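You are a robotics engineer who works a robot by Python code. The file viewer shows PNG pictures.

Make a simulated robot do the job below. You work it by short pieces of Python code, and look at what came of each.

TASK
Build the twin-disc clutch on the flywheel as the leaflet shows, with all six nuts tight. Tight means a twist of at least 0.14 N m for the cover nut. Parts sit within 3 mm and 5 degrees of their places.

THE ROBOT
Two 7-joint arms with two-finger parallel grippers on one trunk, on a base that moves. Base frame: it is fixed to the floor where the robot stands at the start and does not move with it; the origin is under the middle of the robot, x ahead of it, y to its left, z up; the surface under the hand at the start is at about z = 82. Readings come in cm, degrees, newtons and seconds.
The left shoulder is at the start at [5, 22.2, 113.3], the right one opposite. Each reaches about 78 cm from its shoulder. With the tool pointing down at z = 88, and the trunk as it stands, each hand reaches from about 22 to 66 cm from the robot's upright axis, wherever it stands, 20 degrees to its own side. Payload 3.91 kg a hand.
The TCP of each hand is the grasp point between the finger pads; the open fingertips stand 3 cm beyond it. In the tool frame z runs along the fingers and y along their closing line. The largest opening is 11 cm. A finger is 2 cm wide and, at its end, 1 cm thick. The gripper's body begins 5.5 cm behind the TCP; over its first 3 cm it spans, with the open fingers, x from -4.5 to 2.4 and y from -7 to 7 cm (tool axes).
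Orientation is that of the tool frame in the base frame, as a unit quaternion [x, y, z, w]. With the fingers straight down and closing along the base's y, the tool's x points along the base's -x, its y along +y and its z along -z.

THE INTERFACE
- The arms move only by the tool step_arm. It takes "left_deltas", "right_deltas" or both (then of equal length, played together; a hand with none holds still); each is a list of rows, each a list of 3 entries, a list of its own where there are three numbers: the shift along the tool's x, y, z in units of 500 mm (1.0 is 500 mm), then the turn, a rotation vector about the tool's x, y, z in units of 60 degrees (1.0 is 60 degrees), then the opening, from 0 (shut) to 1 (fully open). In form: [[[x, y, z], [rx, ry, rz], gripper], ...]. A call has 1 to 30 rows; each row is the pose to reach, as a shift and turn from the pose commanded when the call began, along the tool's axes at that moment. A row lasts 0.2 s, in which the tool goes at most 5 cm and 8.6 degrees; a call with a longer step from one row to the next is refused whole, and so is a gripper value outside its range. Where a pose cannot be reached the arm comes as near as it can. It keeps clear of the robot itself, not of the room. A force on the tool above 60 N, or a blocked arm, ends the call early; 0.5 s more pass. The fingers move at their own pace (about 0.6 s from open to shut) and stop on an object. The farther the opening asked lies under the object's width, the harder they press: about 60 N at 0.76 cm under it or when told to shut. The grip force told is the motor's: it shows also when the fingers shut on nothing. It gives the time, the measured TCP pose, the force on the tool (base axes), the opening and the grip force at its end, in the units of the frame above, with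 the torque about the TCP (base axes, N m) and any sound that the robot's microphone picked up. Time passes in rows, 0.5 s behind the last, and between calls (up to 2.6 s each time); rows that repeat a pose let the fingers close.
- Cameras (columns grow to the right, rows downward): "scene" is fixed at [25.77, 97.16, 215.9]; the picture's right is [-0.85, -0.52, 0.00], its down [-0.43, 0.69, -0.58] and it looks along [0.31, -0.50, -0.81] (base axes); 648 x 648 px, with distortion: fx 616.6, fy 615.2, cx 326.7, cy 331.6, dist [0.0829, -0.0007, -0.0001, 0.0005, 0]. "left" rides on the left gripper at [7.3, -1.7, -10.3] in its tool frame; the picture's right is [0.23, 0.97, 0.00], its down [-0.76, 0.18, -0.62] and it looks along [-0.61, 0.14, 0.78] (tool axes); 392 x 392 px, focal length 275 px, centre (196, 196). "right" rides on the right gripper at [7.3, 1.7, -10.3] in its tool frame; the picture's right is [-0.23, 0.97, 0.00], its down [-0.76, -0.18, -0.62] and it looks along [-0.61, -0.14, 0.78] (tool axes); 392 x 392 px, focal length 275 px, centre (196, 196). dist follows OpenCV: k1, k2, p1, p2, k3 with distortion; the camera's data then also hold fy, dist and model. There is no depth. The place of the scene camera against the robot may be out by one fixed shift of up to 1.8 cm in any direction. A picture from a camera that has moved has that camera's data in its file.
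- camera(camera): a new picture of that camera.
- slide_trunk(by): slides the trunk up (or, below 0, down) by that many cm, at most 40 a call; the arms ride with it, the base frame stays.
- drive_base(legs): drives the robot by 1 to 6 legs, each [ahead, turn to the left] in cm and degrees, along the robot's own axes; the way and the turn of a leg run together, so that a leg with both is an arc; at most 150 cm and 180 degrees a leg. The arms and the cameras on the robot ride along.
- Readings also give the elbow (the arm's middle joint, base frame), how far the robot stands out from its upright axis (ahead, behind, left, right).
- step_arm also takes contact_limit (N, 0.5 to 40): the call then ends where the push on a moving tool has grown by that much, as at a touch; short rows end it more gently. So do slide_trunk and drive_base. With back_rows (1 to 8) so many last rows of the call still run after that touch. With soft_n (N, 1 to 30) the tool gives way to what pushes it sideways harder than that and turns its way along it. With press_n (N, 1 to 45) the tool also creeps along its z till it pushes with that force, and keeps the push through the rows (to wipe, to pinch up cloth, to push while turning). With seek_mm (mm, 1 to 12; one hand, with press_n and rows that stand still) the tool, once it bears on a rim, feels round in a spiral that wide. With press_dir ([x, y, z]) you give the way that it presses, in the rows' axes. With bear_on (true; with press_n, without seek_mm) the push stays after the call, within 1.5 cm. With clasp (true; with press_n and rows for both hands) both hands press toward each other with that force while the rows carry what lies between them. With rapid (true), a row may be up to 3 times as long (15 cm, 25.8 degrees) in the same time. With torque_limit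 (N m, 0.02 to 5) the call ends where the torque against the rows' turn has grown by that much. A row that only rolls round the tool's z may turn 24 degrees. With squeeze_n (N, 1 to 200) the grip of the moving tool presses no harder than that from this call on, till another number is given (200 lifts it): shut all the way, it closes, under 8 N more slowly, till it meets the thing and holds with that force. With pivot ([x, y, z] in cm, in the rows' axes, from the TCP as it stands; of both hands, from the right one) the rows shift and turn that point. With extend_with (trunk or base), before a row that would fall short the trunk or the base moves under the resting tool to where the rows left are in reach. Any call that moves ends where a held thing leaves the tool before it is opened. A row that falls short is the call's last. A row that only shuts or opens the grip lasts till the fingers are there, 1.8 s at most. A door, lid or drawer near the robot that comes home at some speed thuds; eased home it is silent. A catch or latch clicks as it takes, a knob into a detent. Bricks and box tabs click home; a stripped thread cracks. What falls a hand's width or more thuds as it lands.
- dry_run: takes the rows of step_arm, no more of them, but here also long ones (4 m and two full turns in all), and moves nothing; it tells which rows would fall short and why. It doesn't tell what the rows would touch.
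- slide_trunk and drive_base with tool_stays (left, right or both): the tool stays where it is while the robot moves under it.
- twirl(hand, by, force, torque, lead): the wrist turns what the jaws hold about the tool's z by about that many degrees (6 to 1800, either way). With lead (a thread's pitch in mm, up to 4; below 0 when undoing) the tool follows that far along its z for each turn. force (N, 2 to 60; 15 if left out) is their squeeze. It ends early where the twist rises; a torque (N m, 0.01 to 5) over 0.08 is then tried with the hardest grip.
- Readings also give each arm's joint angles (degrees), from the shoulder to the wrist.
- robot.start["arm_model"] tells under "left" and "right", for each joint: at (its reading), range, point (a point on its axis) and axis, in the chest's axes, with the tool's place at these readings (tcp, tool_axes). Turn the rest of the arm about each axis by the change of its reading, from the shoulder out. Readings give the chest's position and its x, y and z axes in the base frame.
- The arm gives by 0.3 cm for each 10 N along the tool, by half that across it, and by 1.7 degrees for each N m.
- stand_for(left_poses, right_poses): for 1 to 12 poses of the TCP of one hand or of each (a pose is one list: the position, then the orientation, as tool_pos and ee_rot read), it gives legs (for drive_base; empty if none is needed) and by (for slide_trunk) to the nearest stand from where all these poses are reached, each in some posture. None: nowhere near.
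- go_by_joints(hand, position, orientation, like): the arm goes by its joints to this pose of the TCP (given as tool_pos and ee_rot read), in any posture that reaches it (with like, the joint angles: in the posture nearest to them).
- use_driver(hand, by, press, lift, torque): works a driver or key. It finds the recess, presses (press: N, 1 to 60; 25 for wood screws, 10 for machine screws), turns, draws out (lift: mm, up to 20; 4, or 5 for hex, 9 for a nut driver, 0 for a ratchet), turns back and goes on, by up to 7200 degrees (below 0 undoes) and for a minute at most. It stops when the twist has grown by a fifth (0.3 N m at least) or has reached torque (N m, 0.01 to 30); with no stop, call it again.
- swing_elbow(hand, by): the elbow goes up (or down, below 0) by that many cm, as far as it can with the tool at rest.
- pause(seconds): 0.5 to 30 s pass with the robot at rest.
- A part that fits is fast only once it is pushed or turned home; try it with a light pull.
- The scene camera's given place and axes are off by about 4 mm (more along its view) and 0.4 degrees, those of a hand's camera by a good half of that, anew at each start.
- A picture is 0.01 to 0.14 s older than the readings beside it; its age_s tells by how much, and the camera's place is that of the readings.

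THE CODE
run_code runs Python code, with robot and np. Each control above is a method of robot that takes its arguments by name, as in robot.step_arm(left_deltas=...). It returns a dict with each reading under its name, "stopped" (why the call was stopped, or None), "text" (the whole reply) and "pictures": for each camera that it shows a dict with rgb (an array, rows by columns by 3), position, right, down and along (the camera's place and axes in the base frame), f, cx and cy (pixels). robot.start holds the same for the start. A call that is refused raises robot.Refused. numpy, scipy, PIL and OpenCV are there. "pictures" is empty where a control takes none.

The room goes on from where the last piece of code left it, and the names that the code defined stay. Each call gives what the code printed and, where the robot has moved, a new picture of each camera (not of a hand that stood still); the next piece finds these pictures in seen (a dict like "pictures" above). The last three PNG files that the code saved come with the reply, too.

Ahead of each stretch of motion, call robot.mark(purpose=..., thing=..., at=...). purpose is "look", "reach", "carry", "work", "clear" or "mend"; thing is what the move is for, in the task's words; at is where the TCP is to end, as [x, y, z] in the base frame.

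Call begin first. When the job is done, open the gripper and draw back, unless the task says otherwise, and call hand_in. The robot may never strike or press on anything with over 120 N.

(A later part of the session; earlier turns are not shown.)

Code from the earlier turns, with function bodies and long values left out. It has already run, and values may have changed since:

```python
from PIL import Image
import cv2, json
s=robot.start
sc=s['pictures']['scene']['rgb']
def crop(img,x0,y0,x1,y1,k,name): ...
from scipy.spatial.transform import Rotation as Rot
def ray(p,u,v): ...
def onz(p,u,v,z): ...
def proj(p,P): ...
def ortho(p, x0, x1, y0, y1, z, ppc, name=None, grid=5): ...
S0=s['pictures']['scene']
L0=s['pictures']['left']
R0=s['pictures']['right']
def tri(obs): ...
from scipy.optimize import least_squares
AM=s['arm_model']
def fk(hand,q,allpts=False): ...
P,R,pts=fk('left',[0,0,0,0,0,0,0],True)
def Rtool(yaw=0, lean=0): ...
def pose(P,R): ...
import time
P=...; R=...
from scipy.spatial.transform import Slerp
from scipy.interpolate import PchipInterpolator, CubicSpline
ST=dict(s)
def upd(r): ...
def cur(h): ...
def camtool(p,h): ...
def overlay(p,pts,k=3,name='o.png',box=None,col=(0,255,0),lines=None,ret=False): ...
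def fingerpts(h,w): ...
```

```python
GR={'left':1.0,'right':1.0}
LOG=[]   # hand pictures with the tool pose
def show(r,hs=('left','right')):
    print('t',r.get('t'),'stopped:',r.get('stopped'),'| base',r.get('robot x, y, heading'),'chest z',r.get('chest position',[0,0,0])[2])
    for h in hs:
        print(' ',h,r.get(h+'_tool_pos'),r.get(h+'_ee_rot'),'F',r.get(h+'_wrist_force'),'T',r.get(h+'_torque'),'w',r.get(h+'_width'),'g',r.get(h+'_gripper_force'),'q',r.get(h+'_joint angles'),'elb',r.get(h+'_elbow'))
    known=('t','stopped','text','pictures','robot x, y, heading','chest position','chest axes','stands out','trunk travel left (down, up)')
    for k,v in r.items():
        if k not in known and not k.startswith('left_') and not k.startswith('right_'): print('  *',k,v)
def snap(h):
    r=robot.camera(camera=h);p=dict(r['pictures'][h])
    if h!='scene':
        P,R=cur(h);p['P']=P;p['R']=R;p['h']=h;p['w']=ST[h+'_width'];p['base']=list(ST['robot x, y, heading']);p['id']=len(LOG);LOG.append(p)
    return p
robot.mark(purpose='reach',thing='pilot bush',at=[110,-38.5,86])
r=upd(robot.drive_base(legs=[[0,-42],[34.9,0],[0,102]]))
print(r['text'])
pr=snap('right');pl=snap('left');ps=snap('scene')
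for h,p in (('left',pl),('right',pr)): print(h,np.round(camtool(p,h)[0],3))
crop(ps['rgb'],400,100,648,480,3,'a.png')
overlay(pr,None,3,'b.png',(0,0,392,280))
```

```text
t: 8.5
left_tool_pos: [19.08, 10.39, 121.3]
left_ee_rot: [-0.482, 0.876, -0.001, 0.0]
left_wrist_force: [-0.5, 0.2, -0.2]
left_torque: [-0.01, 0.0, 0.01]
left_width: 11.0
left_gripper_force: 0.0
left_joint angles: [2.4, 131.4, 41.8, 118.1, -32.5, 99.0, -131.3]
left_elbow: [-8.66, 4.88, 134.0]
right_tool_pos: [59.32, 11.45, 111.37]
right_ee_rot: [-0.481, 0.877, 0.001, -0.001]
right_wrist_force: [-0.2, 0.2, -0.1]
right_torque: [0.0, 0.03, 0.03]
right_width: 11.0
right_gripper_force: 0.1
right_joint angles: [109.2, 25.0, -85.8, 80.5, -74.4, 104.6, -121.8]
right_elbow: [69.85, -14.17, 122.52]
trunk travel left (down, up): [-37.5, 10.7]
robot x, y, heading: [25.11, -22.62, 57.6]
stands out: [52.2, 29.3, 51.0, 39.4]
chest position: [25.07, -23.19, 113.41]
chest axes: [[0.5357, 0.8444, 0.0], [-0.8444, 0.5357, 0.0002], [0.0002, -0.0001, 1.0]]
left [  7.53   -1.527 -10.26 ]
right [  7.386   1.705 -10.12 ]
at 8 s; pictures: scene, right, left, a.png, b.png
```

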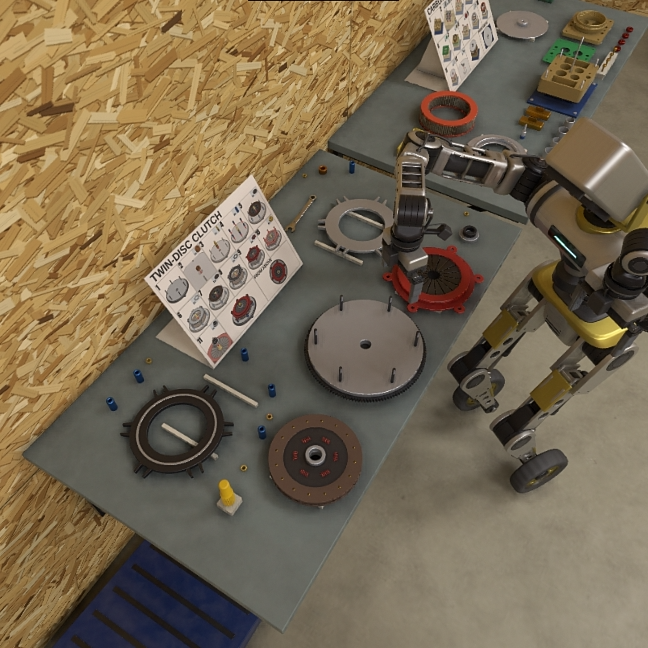

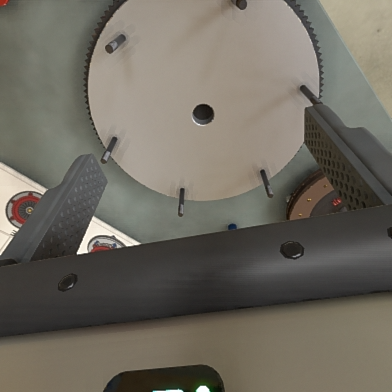

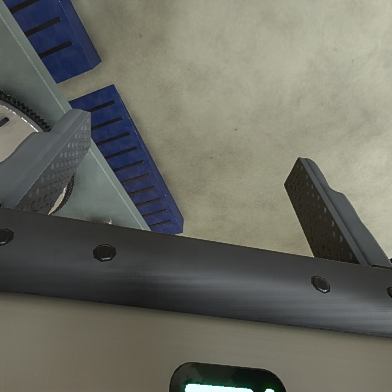

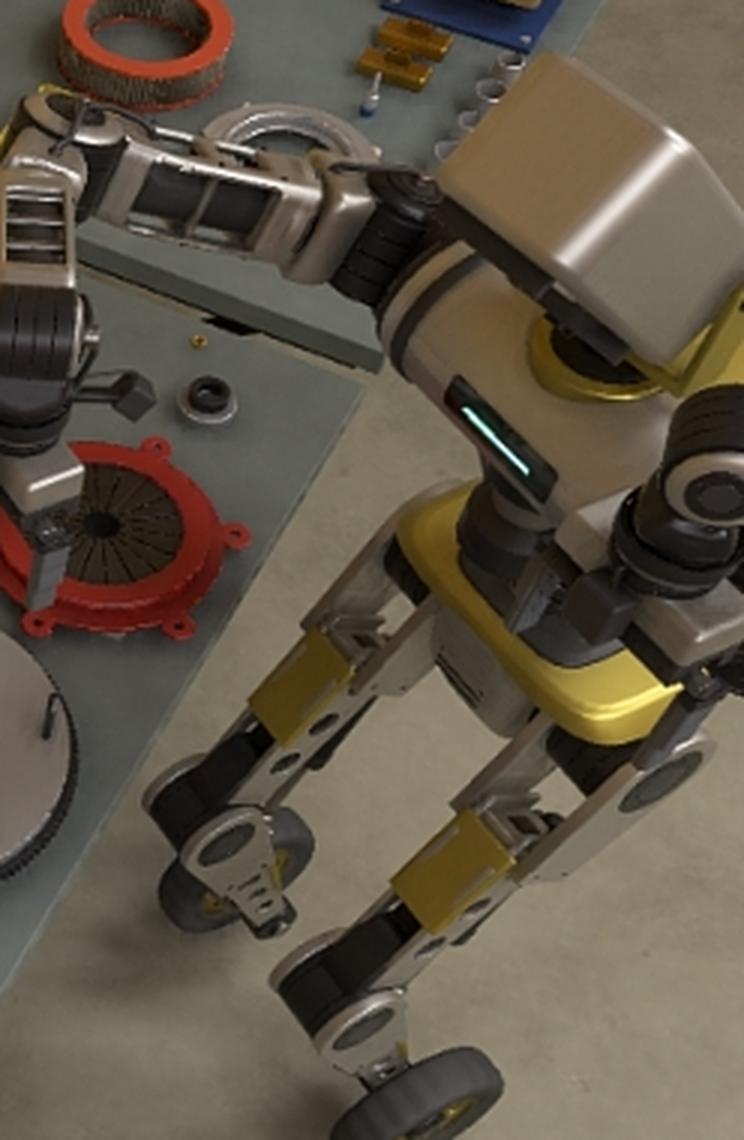

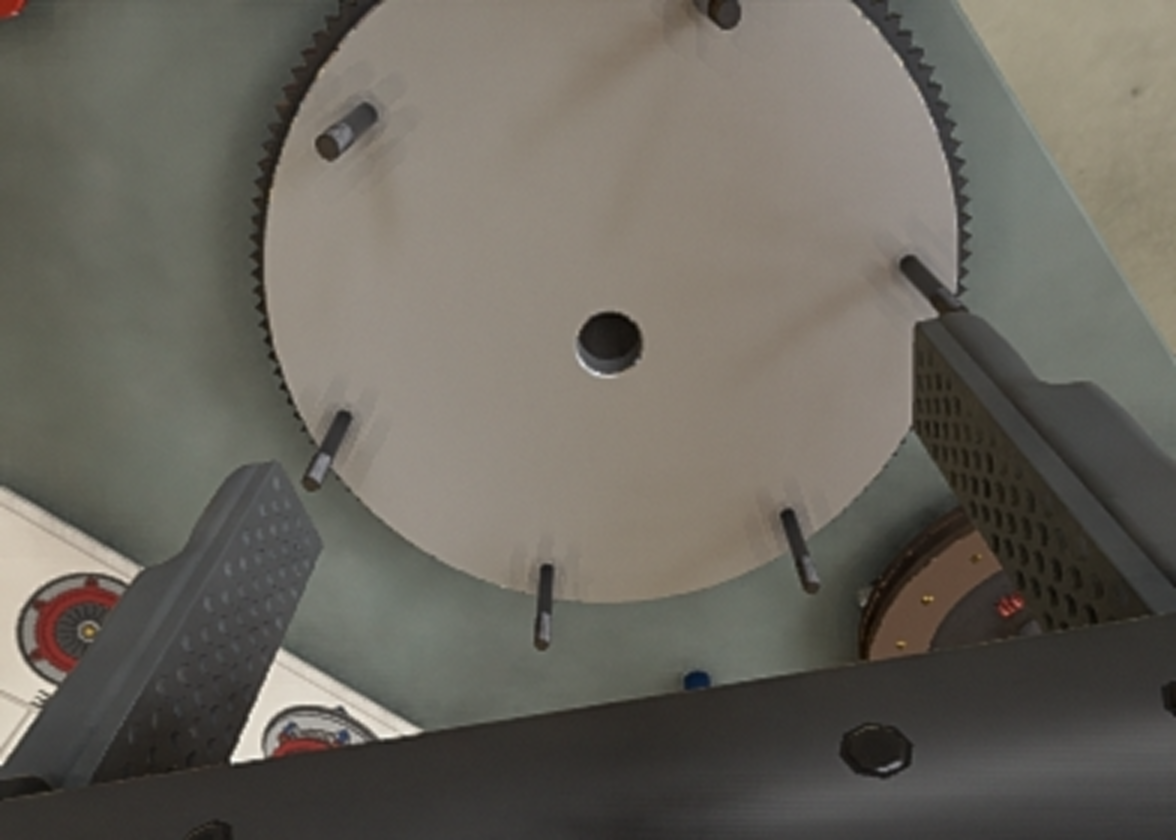

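```python
def torobot(P,base=None):
    x,y,hd=base or ST['robot x, y, heading'];R=Rot.from_euler('z',-hd,degrees=True)
    return R.apply(np.array(P)-[x,y,0])
for z in (60,65,70,75,80,85):
    print(z,'pelvis L/R',torobot(onz(ps,609,346,z)).round(1),torobot(onz(ps,532.5,276,z)).round(1),' hipL',torobot(onz(ps,620,360,z)).round(1))
for z in (95,100,105,110,115):
    print(z,'strip',torobot(onz(ps,555,238,z)).round(1),torobot(onz(ps,576,257,z)).round(1))
for z in (30,35,40,45,50): print(z,'knees',torobot(onz(ps,492,425,z)).round(1),torobot(onz(ps,449,366,z)).round(1))
crop(sc,295,285,435,405,8,'a.png')
print(tri([(pr,609/3-.33,344/3-.33),(L0,130,224.5)]),tri([(pr,609/3-.33,344/3-.33),(S0,365.5,344.5)]))
```

```text
60 pelvis L/R [-21.3   5.3  60. ] [-18.1 -27.3  60. ]  hipL [-20.8  10.6  60. ]
65 pelvis L/R [-17.4   7.1  65. ] [-14.3 -24.4  65. ]  hipL [-16.9  12.3  65. ]
70 pelvis L/R [-13.5   9.   70. ] [-10.4 -21.5  70. ]  hipL [-12.9  14.   70. ]
75 pelvis L/R [-9.5 10.9 75. ] [ -6.6 -18.6  75. ]  hipL [-9.  15.7 75. ]
80 pelvis L/R [-5.6 12.7 80. ] [ -2.8 -15.7  80. ]  hipL [-5.1 17.4 80. ]
85 pelvis L/R [-1.6 14.6 85. ] [  1.1 -12.8  85. ]  hipL [-1.2 19.1 85. ]
95 strip [ -4.6 -15.2  95. ] [-5.1 -7.3 95. ]
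100 strip [ -0.2 -11.9 100. ] [ -0.7  -4.4 100. ]
105 strip [  4.2  -8.7 105. ] [  3.7  -1.4 105. ]
110 strip [  8.6  -5.4 110. ] [  8.1   1.5 110. ]
115 strip [ 13.   -2.2 115. ] [ 12.5   4.4 115. ]
30 knees [10.6  2.4 30. ] [ 10.8 -23.5  30. ]
35 knees [13.1  4.  35. ] [ 13.2 -21.1  35. ]
40 knees [15.5  5.7 40. ] [ 15.6 -18.8  40. ]
45 knees [18.   7.3 45. ] [ 18.1 -16.4  45. ]
50 knees [20.4  9.  50. ] [ 20.5 -14.1  50. ]
(array([63.39393071, 16.78872313, 87.16634764]), [np.float64(0.29), np.float64(0.29)]) (array([63.58197855, 16.69145938, 86.66830051]), [np.float64(0.2), np.float64(0.2)])
at 8 s; pictures: a.png
```

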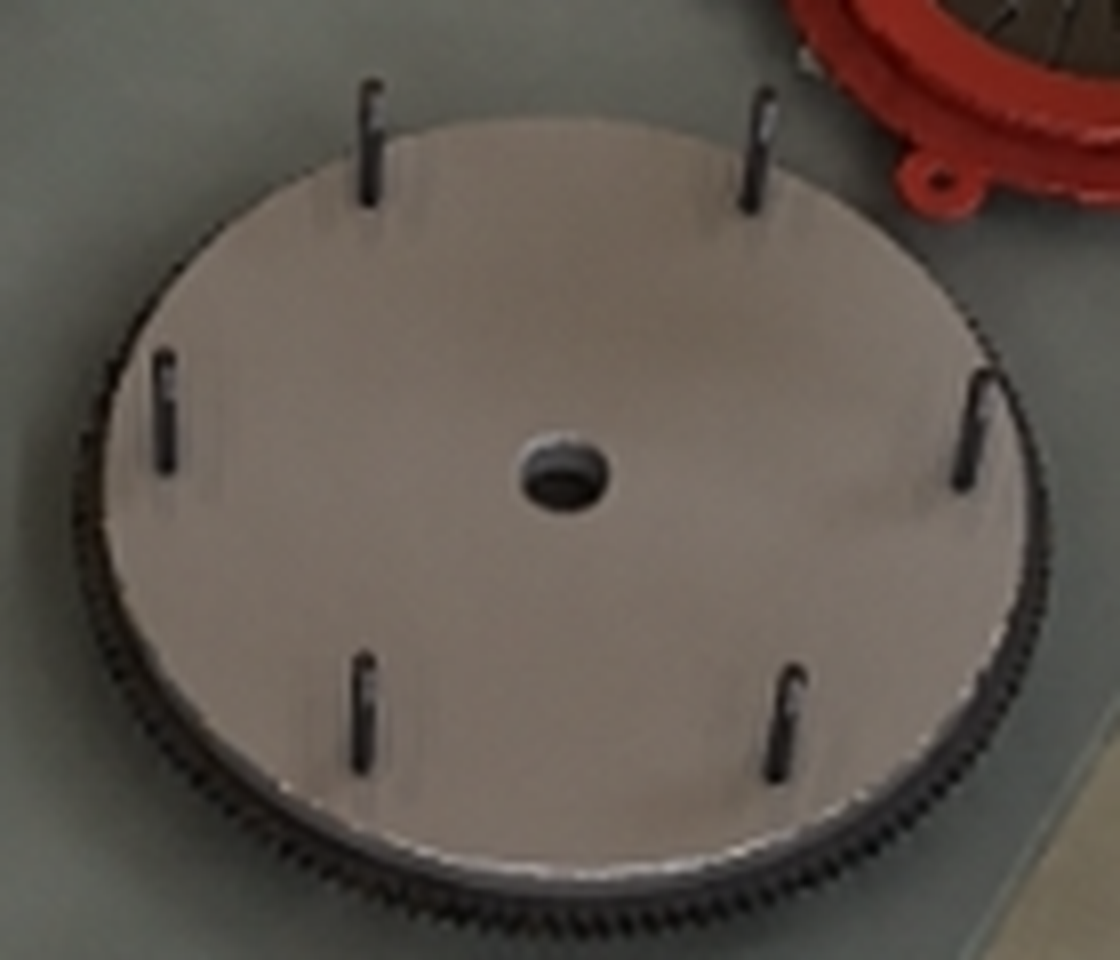

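```python
def chest():
    return np.array(ST['chest position'],float),np.array(ST['chest axes'],float).T
def fkw(h,q=None):
    c,A=chest();P,R=fk(h,q if q is not None else ST[h+'_joint angles']);return c+A@P,Rot.from_matrix(A@R)
def pathposes(P0,R0,way,v=4.2,w=7.5,ease=2.0,nmin=2):
    Ps=[np.array(P0,float)]+[np.array(a[0],float) for a in way];Rs=[R0]+[a[1] for a in way]
    c=[0]
    for i in range(1,len(Ps)):
        c.append(c[-1]+max(np.linalg.norm(Ps[i]-Ps[i-1])/v,np.degrees((Rs[i-1].inv()*Rs[i]).magnitude())/w,1e-3))
    c=np.array(c);f=PchipInterpolator(c,np.array(Ps),axis=0) if len(Ps)>2 else (lambda t:Ps[0]+np.outer(t/c[-1],Ps[1]-Ps[0]))
    sl=Slerp(c,Rot.concatenate(Rs))
    tt=np.linspace(0,c[-1],400);PP=f(tt);RR=sl(tt)
    d=np.maximum(np.linalg.norm(np.diff(PP,axis=0),axis=1)/v,np.degrees((RR[:-1].inv()*RR[1:]).magnitude())/w)+1e-9
    cum=np.r_[0,np.cumsum(d)]
    n=max(nmin,int(np.ceil(cum[-1])))
    while True:
        i=np.arange(n)+.5;sp=np.minimum(1,np.minimum(i/max(ease,1e-6),(n-i)/max(ease,1e-6)))
        if sp.sum()>=cum[-1] : break
        n+=1
    u=np.interp(np.cumsum(sp)/sp.sum()*cum[-1],cum,tt);u=np.clip(u,0,c[-1])
    return f(u),sl(u)
def torows(P0,R0,PP,RR,g):
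    Ri=R0.inv();g=np.broadcast_to(g,(len(PP),))
    return [[(Ri.apply(PP[i]-P0)/50).tolist(),(np.degrees((Ri*RR[i]).as_rotvec())/60).tolist(),float(g[i])] for i in range(len(PP))]
def plan(h,way,g=None,v=4.2,w=7.5,ease=2.0,hold=0,start=None,gfrom=0,nmin=2):
    P0,R0=start or cur(h)
    PP,RR=pathposes(P0,R0,way,v,w,ease,nmin)
    gg=np.full(len(PP),GR[h] if g is None else g,float);gg[:int(gfrom*len(PP))]=GR[h]
    rows=torows(P0,R0,PP,RR,gg)
    return rows+[rows[-1]]*hold
def run(h,rows,quiet=False,**kw):
    r=upd(robot.step_arm(**{h+'_deltas':rows},**kw));GR[h]=rows[-1][2]
    if not quiet: show(r,(h,))
    return r
def dry(h,rows):
    r=robot.dry_run(**{h+'_deltas':rows});print('dry',len(rows),r['text']);return r
def go(h,way,g=None,v=4.2,w=7.5,ease=2.0,hold=0,gfrom=0,start=None,quiet=False,nmin=2,**kw):
    return run(h,plan(h,way,g,v,w,ease,hold,start,gfrom,nmin),quiet,**kw)
robot.mark(purpose='reach',thing='pilot bush',at=[110,-38.5,86])
r=upd(robot.slide_trunk(by=-11));show(r,('right',))
r=upd(robot.drive_base(legs=[[7.5,0]]));show(r,('right',))
pr=snap('right');print(np.round(camtool(pr,'right')[0],3),fkw('right')[0].round(2),pr['position'])
overlay(pr,None,3,'b.png',(0,0,392,280))
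rows=plan('right',[([76,-5,104],Rtool(20,5)),([92,-28,103],Rtool(0,15))]);dry('right',rows)
```

```text
t 10.4 stopped: None | base [25.1, -22.62, 57.6] chest z 102.35
  right [59.3, 11.42, 100.42] [-0.482, 0.876, 0.001, 0.001] F [0.6, 0.0, -0.3] T [-0.03, 0.01, 0.01] w 11.0 g 0.2 q [109.1, 25.0, -85.7, 80.6, -74.5, 104.7, -121.7] elb [69.6, -14.33, 111.54]
t 14.1 stopped: stopped in leg 1: the robot was blocked (the scanner: something stands in the base's way); the commanded pose is now the measured one | base [27.0, -19.47, 57.7] chest z 102.39
  right [61.7, 14.91, 100.29] [-0.482, 0.876, 0.0, 0.0] F [0.1, -0.3, 0.0] T [-0.01, -0.01, 0.02] w 11.0 g 0.0 q [109.0, 25.1, -85.7, 80.6, -74.6, 104.6, -121.7] elb [71.87, -11.01, 111.59]
  * stops so far 1
  * stopped in leg 1 the robot was blocked (the scanner: something stands in the base's way); the commanded pose is now the measured one
[  7.325   1.752 -10.19 ] [ 61.56  14.99 100.41] [ 56.3    9.66 110.48]
dry 15 right hand would fall short: row 11, 12, 13, 14, 15 (row 11: joint 1, 6 at its end (1 is at the shoulder); short by 2.7 cm and 2.0 degrees; another posture of the arm reaches the last pose; with extend_with the robot looks for a place from which the rows are in reach)
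at 14 s; pictures: scene, right, left, b.png
```

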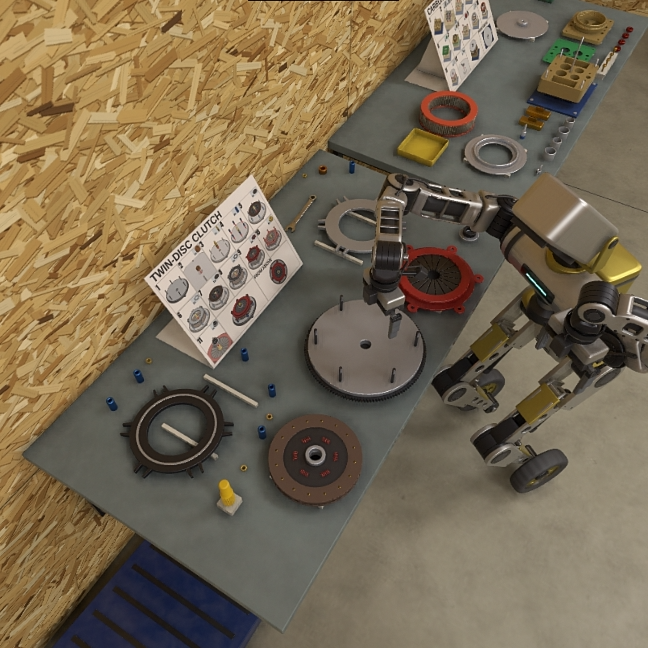

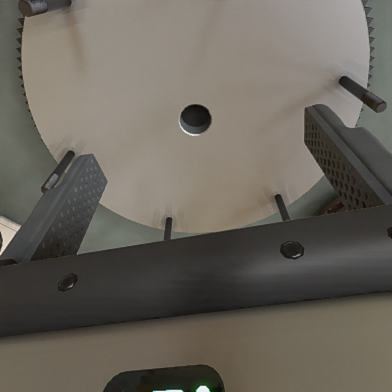

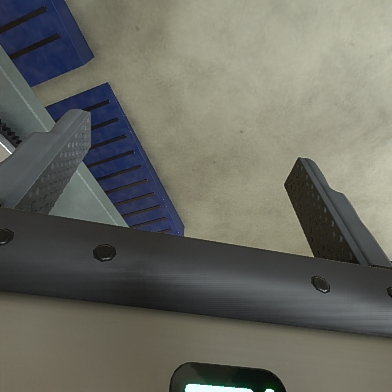

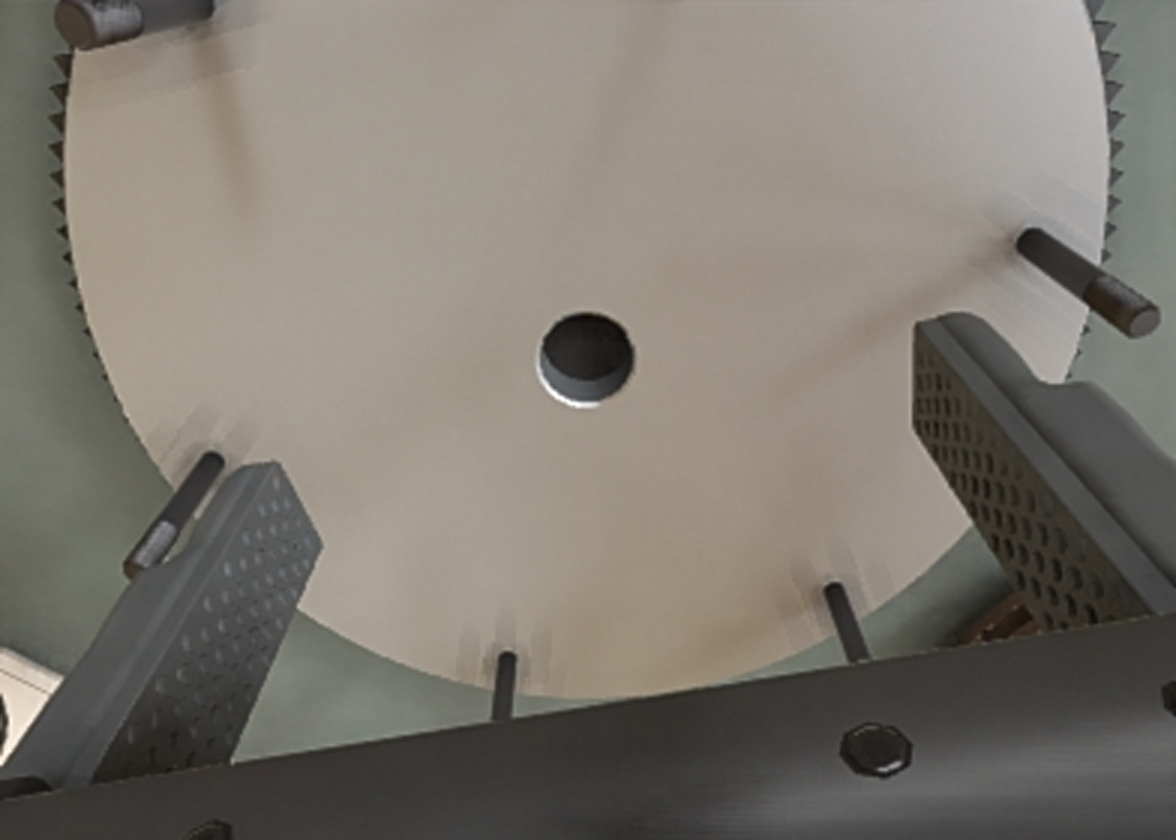

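```python
def tipP(tip,R,d=3.0): return np.array(tip,float)-d*R.as_matrix()[:,2]
def ik(h,P,R,q0=None,wq=0.002):
    c,A=chest();Pc=A.T@(np.array(P)-c);Rc=A.T@R.as_matrix()
    rg=np.array(AM[h]['range']);q0=np.clip(np.array(q0 if q0 is not None else ST[h+'_joint angles'],float),rg[:,0]+.1,rg[:,1]-.1)
    def f(q):
        p,r=fk(h,q);return np.r_[p-Pc,Rot.from_matrix(r@Rc.T).as_rotvec()*30,wq*(q-q0)]
    o=least_squares(f,q0,bounds=(rg[:,0],rg[:,1]));return o.x.round(1),np.linalg.norm(o.fun[:6]).round(2),(c+A@fk(h,o.x,True)[2][3]).round(1)
Rg=Rtool(-10,30)
for way in ([([78,-4,99],Rtool(25,15)),([94,-28,96],Rtool(0,28))],
            [([78,-4,99],Rtool(25,15)),([94,-28,96],Rtool(0,28)),(tipP([110.5,-38.5,82.6],Rg),Rg)],
            [([80,-4,99],Rtool(25,15)),([97,-28,96],Rtool(0,28)),(tipP([110.5,-38.5,82.6],Rg),Rg)]):
    dry('right',plan('right',way))
    q=None
    for P,R in way:
        q,e,el=ik('right',P,R,q);print(q,e,el)
```

```text
dry 15 every row is in reach
[ 111.8   70.5  -85.4  112.5  -88.2  106.3 -106.9] 0.0 [ 77.7 -32.7 106.9]
[ 108.9  108.2  -82.8  107.5 -111.5   98.8 -130.1] 0.0 [ 69.3 -48.7 100.2]
dry 20 every row is in reach
[ 111.8   70.5  -85.4  112.5  -88.2  106.3 -106.9] 0.0 [ 77.7 -32.7 106.9]
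[ 108.9  108.2  -82.8  107.5 -111.5   98.8 -130.1] 0.0 [ 69.3 -48.7 100.2]
[ 102.    99.6 -100.1   63.8 -109.5   65.5 -144.4] 0.0 [ 72.2 -45.5 101.4]
dry 20 every row is in reach
[ 111.5   71.   -85.9  108.9  -89.7  105.7 -111. ] 0.0 [ 77.7 -32.9 106.8]
[ 108.7  104.8  -83.9   99.9 -112.6   96.2 -133.7] 0.0 [ 70.5 -47.5 100.8]
[ 102.3   99.6 -100.4   63.8 -109.6   65.6 -144.4] 0.0 [ 72.2 -45.5 101.4]
at 14 s; pictures: scene
```

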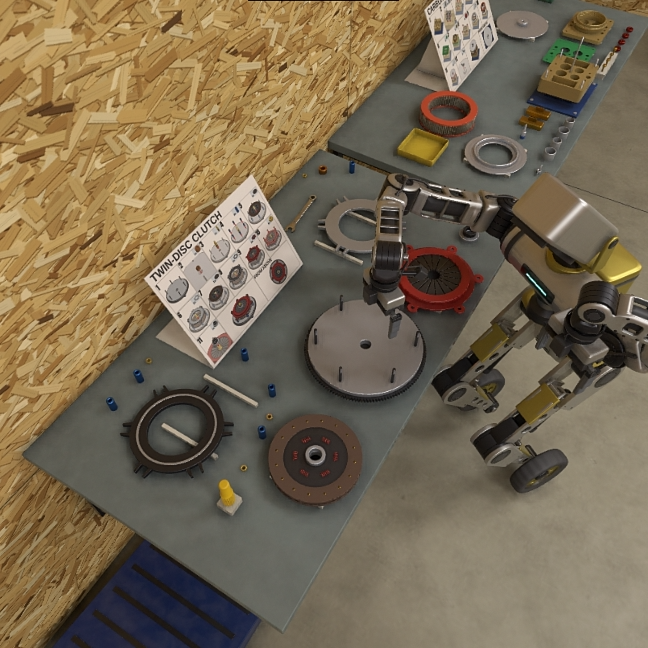

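```python
r=go('right',[([80,-4,99],Rtool(25,15)),([96,-28,96],Rtool(0,28))],g=0.5)
pr=snap('right');print(np.round(camtool(pr,'right')[0],3),fkw('right')[0].round(2),pr['position'])
overlay(pr,None,3,'b.png',(0,0,392,280))
```

```text
t 17.8 stopped: None | base [27.0, -19.47, 57.7] chest z 102.46
  right [95.72, -27.99, 96.11] [0.001, 0.97, -0.002, 0.241] F [0.1, 0.0, 0.0] T [-0.03, 0.02, -0.01] w 5.54 g 0.0 q [115.5, 105.7, -87.9, 103.1, -113.7, 99.8, -132.7] elb [70.38, -47.94, 99.69]
  * right joints allow a turn about the tool's z of [310.0, -40.0]
  * stops so far 1
[  7.33    1.699 -10.101] [ 95.68 -28.03  96.38] [ 84.52 -26.24 101.6 ]
at 18 s; pictures: scene, right, b.png
```

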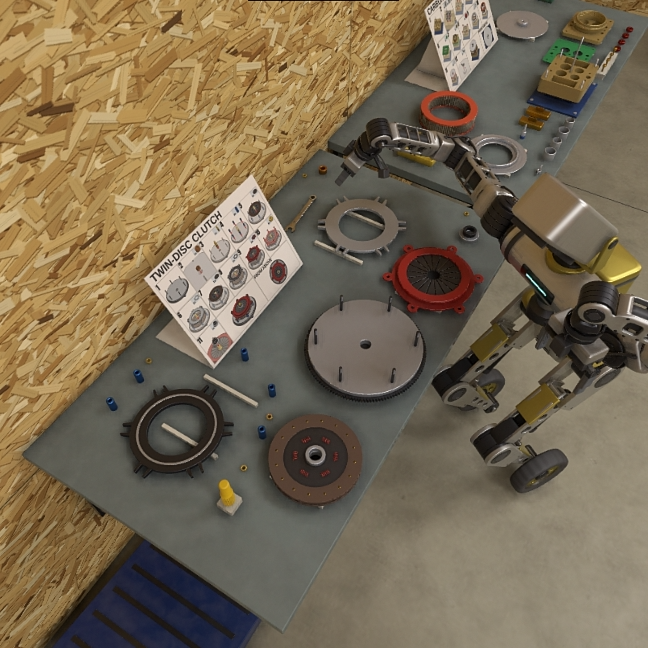

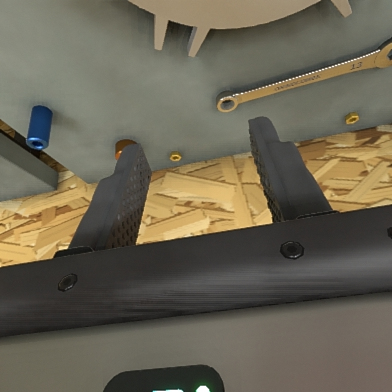

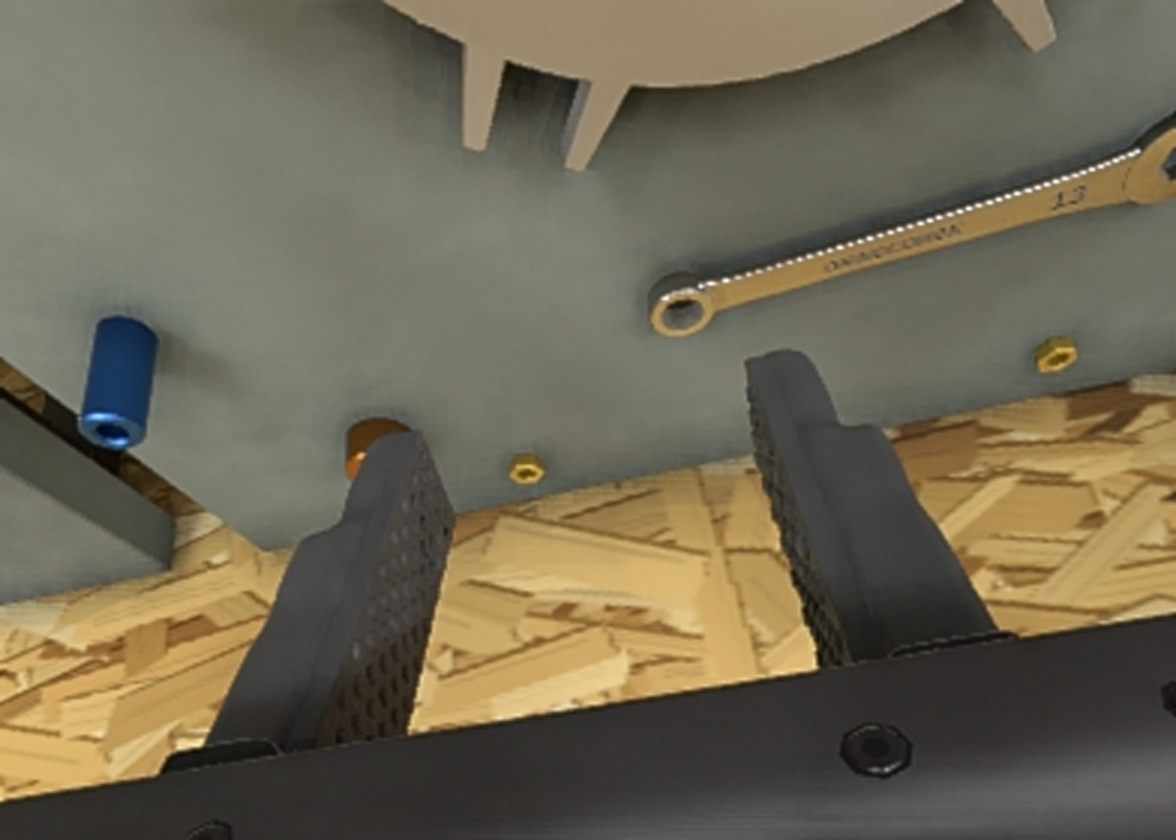

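```python
def px(u,v,k=3,x0=0,y0=0): return ((u+.5)/k-.5+x0,(v+.5)/k-.5+y0)
p3=pr
print('nut5',tri([(p3,*px(526,470)),(S0,*px(98,142,4,280,140))]),onz(p3,*px(526,470),82.6))
print('nut6',onz(p3,*px(1057,357),82.6))
print('spacer top',tri([(p3,*px(112,430)),(S0,*px(289,89,4,280,140))]))
print('wrench ring',tri([(p3,*px(682,314)),(S0,*px(131,229,4,280,140))]))
print('bush',onz(S0,*px(171,112,4,280,140),83.8))
for uv in [(265,551),(600,484),(1000,402)]: print('edge',onz(p3,*px(*uv),82))
Rg=Rtool(-10,30)
r=go('right',[(tipP([105.5,-37.6,89.5],Rg),Rg)],g=0.5)
pr=snap('right');print(np.round(camtool(pr,'right')[0],3),fkw('right')[0].round(2),pr['position'])
overlay(pr,None,3,'b.png',(0,0,392,280))
```

```text
nut5 (array([114.82360516, -33.49017828,  81.97293629]), [np.float64(0.33), np.float64(0.33)]) [113.36762571 -33.00747541  82.6       ]
nut6 [113.15542307 -11.92151682  82.6       ]
spacer top (array([103.58377589, -44.52096273,  84.50978655]), [np.float64(0.26), np.float64(0.26)])
wrench ring (array([106.61245   , -25.73324118,  82.64584169]), [np.float64(0.33), np.float64(0.33)])
bush [110.83231528 -38.25070345  83.8       ]
edge [116.57460658 -46.98644173  82.        ]
edge [116.62051964 -30.39285071  82.        ]
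edge [116.51069432 -13.04119038  82.        ]
t 19.4 stopped: None | base [27.0, -19.47, 57.7] chest z 102.18
  right [104.11, -37.47, 92.1] [0.085, 0.962, -0.018, 0.258] F [-0.7, 1.1, 0.3] T [-0.01, 0.03, 0.03] w 5.54 g 0.0 q [114.3, 106.9, -92.6, 81.1, -119.1, 85.4, -142.2] elb [70.2, -48.06, 99.41]
  * right joints allow a turn about the tool's z of [320.0, -30.0]
  * stops so far 1
[  7.48    1.702 -10.047] [103.92 -37.48  92.01] [ 93.07 -33.85  97.08]
at 19 s; pictures: scene, right, b.png
```

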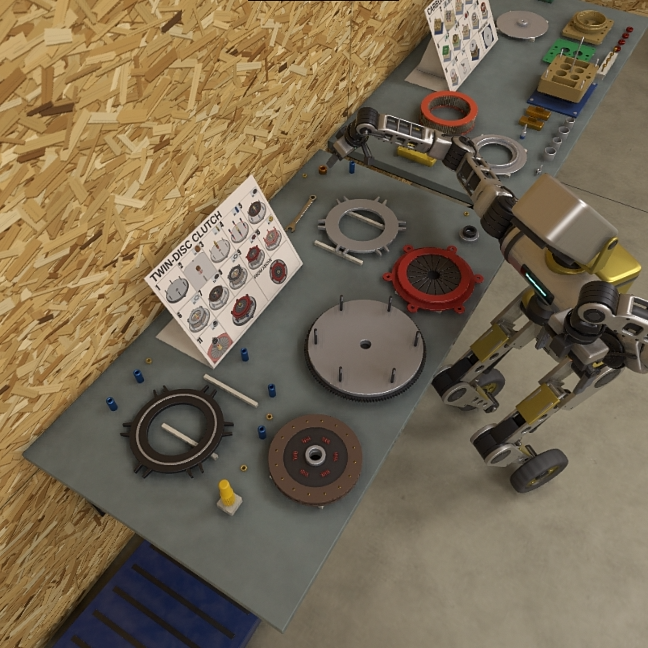

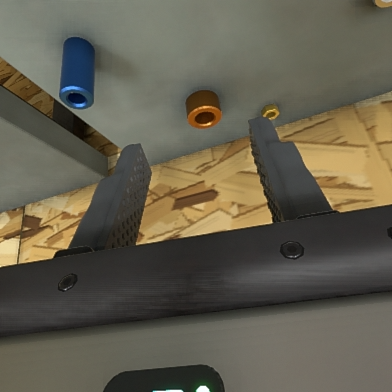

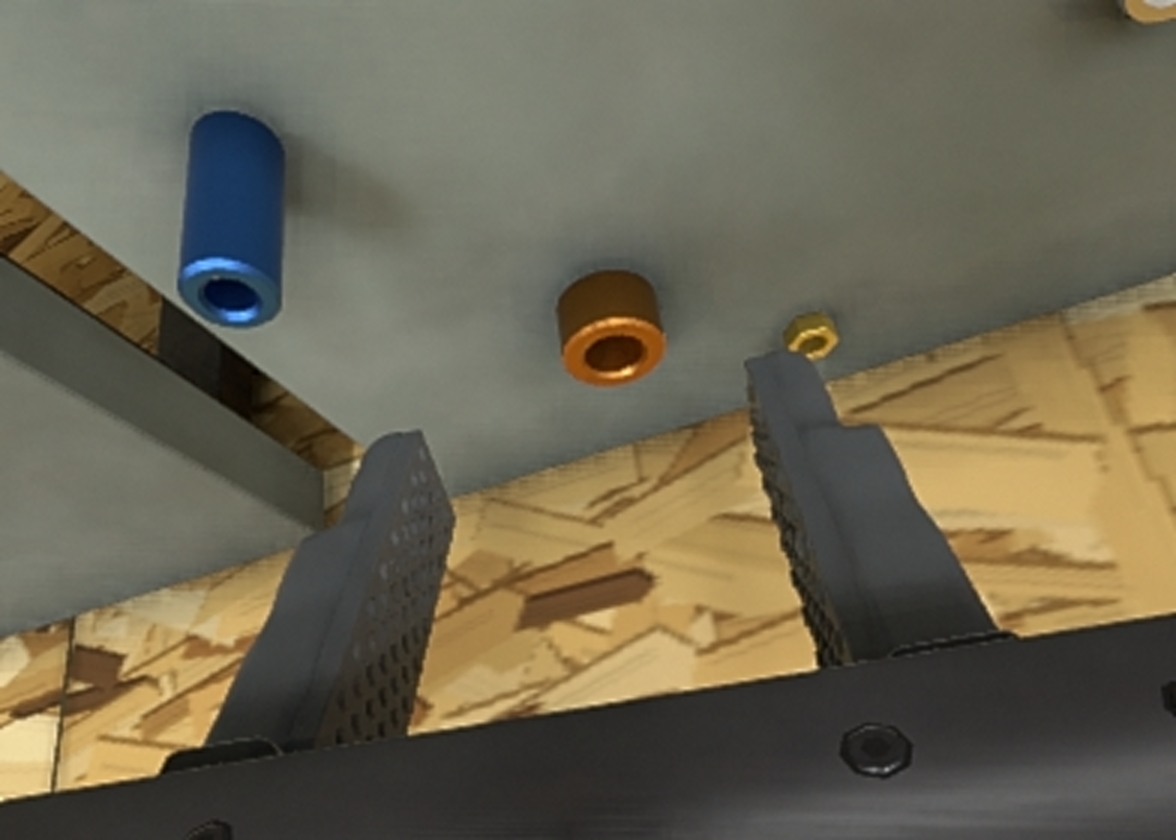

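```python
p4=pr
print('nut5',tri([(p3,*px(526,470)),(p4,*px(813,341))]))
print('spacer',tri([(p3,*px(112,430)),(p4,*px(229,294))]))
print('corner',tri([(p3,*px(265,551)),(S0,*px(160,38,4,280,140))]))
def zoomgrid(items,k=10,half=20,name='z.png',cols=4):
    ims=[]
    for it in items:
        p,u,v=it[:3];x0=int(round(u))-half;y0=int(round(v))-half
        pad=cv2.copyMakeBorder(p['rgb'],60,60,60,60,cv2.BORDER_CONSTANT)
        im=cv2.resize(pad[y0+60:y0+60+2*half,x0+60:x0+60+2*half],None,fx=k,fy=k,interpolation=cv2.INTER_CUBIC)
        if len(it)>3 and it[3] is not None:
            for a,b in it[3]:
                if abs(a)<3000 and abs(b)<3000: cv2.circle(im,(int(round((a-x0+.5)*k-.5)),int(round((b-y0+.5)*k-.5))),1,(0,255,0),-1)
        cv2.putText(im,'%d,%d'%(x0,y0),(2,12),0,0.45,(255,255,255),1);ims.append(im)
    while len(ims)%cols and len(ims)>cols: ims.append(np.zeros_like(ims[0]))
    Image.fromarray(np.vstack([np.hstack(ims[i:i+cols]) for i in range(0,len(ims),cols)])).save(name)
p1,p2=LOG[0],LOG[2]
def br(p,g=0.7):
    q=dict(p);q['rgb']=(255*(p['rgb']/255.)**g).astype(np.uint8);return q
zoomgrid([(br(p2),97,167),(br(p2),310,124),(br(p4),143,158),(br(p4),255,135)],k=12,half=25,name='a.png',cols=2)
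```

```text
nut5 (array([114.20794642, -33.17470768,  82.18746901]), [np.float64(0.12), np.float64(0.12)])
spacer (array([102.86660829, -43.65970969,  84.96370436]), [np.float64(0.01), np.float64(0.01)])
corner (array([118.17759975, -48.1544611 ,  81.16709109]), [np.float64(0.2), np.float64(0.2)])
at 19 s; pictures: a.png
```

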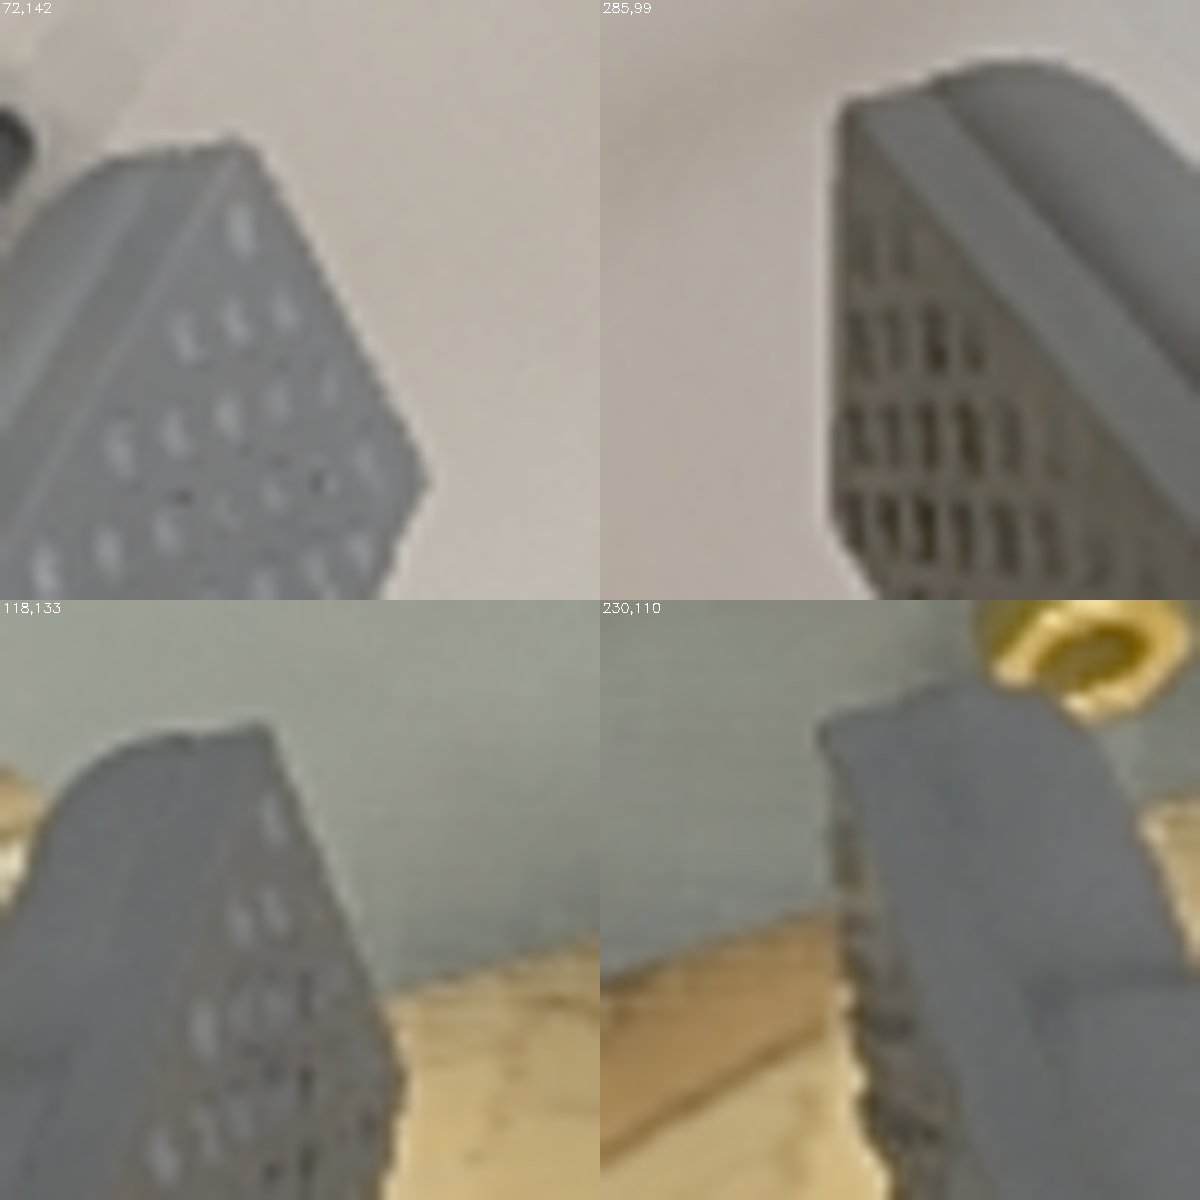

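```python
def given_mount(h):
    ps_=[p for p in LOG if p['h']==h]
    t=np.mean([p['R'].inv().apply(np.array(p['position'])-p['P']) for p in ps_],0)
    Rm=Rot.concatenate([p['R'].inv()*Rot.from_matrix(np.array([p['right'],p['down'],p['along']]).T) for p in ps_]).mean()
    return t,Rm
GM={h:given_mount(h) for h in('left','right')}
print({h:(GM[h][0].round(3),GM[h][1].as_matrix().T.round(4)) for h in GM})
FO={'right':[(11,-1,1,92.0,153.0),(11,-1,-1,107.5,181.7),(11,1,1,304.4,107.0),(11,1,-1,303.7,142.0),(5.54,-1,1,139.9,142.7),(5.54,-1,-1,151.5,172.4),(5.54,1,1,247.5,120.0)]}
def fingres(h,t,Rm,hw=1.0,tz=3.0,dw=0):
    o=[]
    for w,sy,sx,u,v in FO[h]:
        c=Rm.inv().apply(np.array([sx*hw,sy*(w+dw)/2,tz])-t);o+=[275.4*c[0]/c[2]+196-u,275.4*c[1]/c[2]+196-v]
    return np.array(o)
def f(x):
    return np.r_[fingres('right',GM['right'][0]+x[:3],GM['right'][1]*Rot.from_rotvec(np.radians(x[3:6])),1+x[6],3+x[7],x[8])/0.4,x[:3]/0.2,x[3:6]/0.2,x[6]/0.1,x[7]/0.03,x[8]/0.05]
o=least_squares(f,np.zeros(9));print(o.x.round(3),(GM['right'][0]+o.x[:3]).round(3),(o.fun[:14]*.4).round(2))
```

```text
{'left': (array([  7.53 ,  -1.527, -10.26 ]), array([[ 2.276e-01,  9.737e-01, -7.000e-04],
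       [-7.606e-01,  1.773e-01, -6.245e-01],
       [-6.080e-01,  1.427e-01,  7.810e-01]])), 'right': (array([  7.38 ,   1.714, -10.114]), array([[-2.278e-01,  9.737e-01, -3.000e-04],
       [-7.611e-01, -1.783e-01, -6.236e-01],
       [-6.073e-01, -1.418e-01,  7.817e-01]]))}
[-0.437 -0.115  0.128 -0.105 -0.01  -0.022 -0.043 -0.003  0.07 ] [ 6.944  1.6   -9.987] [ 0.04  0.23 -0.36 -0.26 -0.18  0.17  0.1   0.2   0.16  0.1   0.44  0.1
 -0.17 -0.48]
at 19 s; pictures: none, as the robot has not moved
```

```python
TM={'right':(GM['right'][0]+o.x[:3],GM['right'][1]*Rot.from_rotvec(np.radians(o.x[3:6]))),'left':GM['left']}
def toolest(p):
    h=p['h'];Rc=Rot.from_matrix(np.array([p['right'],p['down'],p['along']]).T)*GM[h][1].inv()
    R=Rot.concatenate([Rc,p['R']]).mean()
    return (p['P']+np.array(p['position'])-R.apply(GM[h][0]))/2,R
def C(p,tm=None):
    if 'h' not in p: return p
    P,R=toolest(p);t,Rm=tm or TM[p['h']];M=(R*Rm).as_matrix()
    return dict(rgb=p['rgb'],position=P+R.apply(t),right=M[:,0],down=M[:,1],along=M[:,2],f=p['f'],cx=p['cx'],cy=p['cy'])
print('nut5',tri([(C(p3),*px(526,470)),(C(p4),*px(813,341))]))
print('spacer',tri([(C(p3),*px(112,430)),(C(p4),*px(229,294))]))
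print('fly',tri([(C(p1),*px(609,344)),(C(p2),*px(586,360))]))
def circ(c,r,n=48,a0=0,a1=360):
    a=np.radians(np.linspace(a0,a1,n,endpoint=False));return np.array(c,float)+np.stack([r*np.cos(a),r*np.sin(a),0*a],-1)
for z in (83,83.3,83.6): print(onz(C(p4),*px(614,352),z))
c=onz(C(p4),*px(614,352),83.2)
zoomgrid([(p4,204,110),(p4,204,110,proj(C(p4),np.r_[circ(c,1.4),circ(c,.8),circ(c-[0,0,1.6],1.4)]))],k=12,half=28,name='a.png')
pl=snap('left');print(pl['position'],pl['P'],camtool(pl,'left')[0],fkw('left')[0],LOG[1]['position'])
```

```text
nut5 (array([114.98782521, -33.37166826,  82.1651695 ]), [np.float64(0.11), np.float64(0.11)])
spacer (array([103.38271145, -43.87148314,  85.08095783]), [np.float64(0.02), np.float64(0.02)])
fly (array([62.13280034, 15.23965758, 92.44325445]), [np.float64(0.02), np.float64(0.02)])
[111.55278338 -38.4889509   83.        ]
[111.17264887 -38.39519837  83.3       ]
[110.79251435 -38.30144584  83.6       ]
[ 18.71   6.91 120.53] [ 21.19  13.98 110.22] [  7.30941628  -1.7071134  -10.29998046] [ 21.06775947  13.94335549 110.24741796] [ 16.33   3.23 131.57]
at 19 s; pictures: a.png
```

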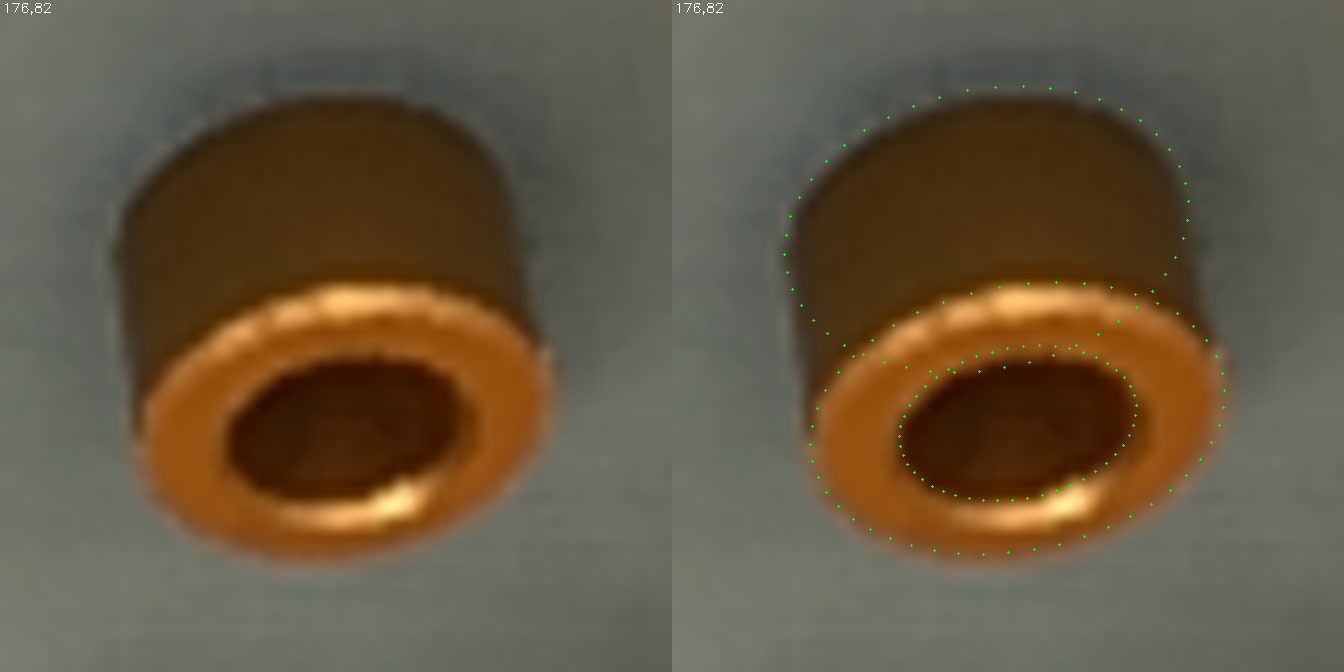

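```python
def est(h):
    # best estimate of the tool pose: mean of the reading and the camera's place
    p=snap(h);return toolest(p)+(p,)
Rg=Rtool(-10,20)
dry('right',plan('right',[(tipP([111.2,-38.4,85.3],Rg),Rg),(tipP([111.5,-38.45,82.6],Rg),Rg)]))
r=go('right',[(tipP([111.2,-38.4,85.3],Rg),Rg)],g=0.42,start=toolest(p4))
P,R,p5=est('right');print(P,R.as_quat(),camtool(p5,'right')[0],fkw('right')[0])
overlay(C(p5),np.r_[circ(c,1.4),circ(c,.8),circ(c-[0,0,1.6],1.4)],4,'b.png',(40,0,340,250))
```

```text
dry 5 every row is in reach
t 20.6 stopped: None | base [26.99, -19.47, 57.7] chest z 102.18
  right [110.16, -38.18, 88.17] [0.085, 0.981, -0.017, 0.173] F [0.4, 0.0, 0.0] T [0.03, 0.0, -0.01] w 4.66 g 0.0 q [109.1, 88.2, -99.7, 42.7, -104.2, 78.3, -158.0] elb [75.64, -41.12, 102.8]
  * right joints allow a turn about the tool's z of [330.0, -10.0]
  * stops so far 1
[110.14345682 -38.12468186  88.14011675] [-0.08542123 -0.98106453  0.01706607 -0.17298656] [  7.44727467   1.82650139 -10.07610504] [110.09214983 -38.15063434  88.13459727]
at 21 s; pictures: scene, right, b.png
```

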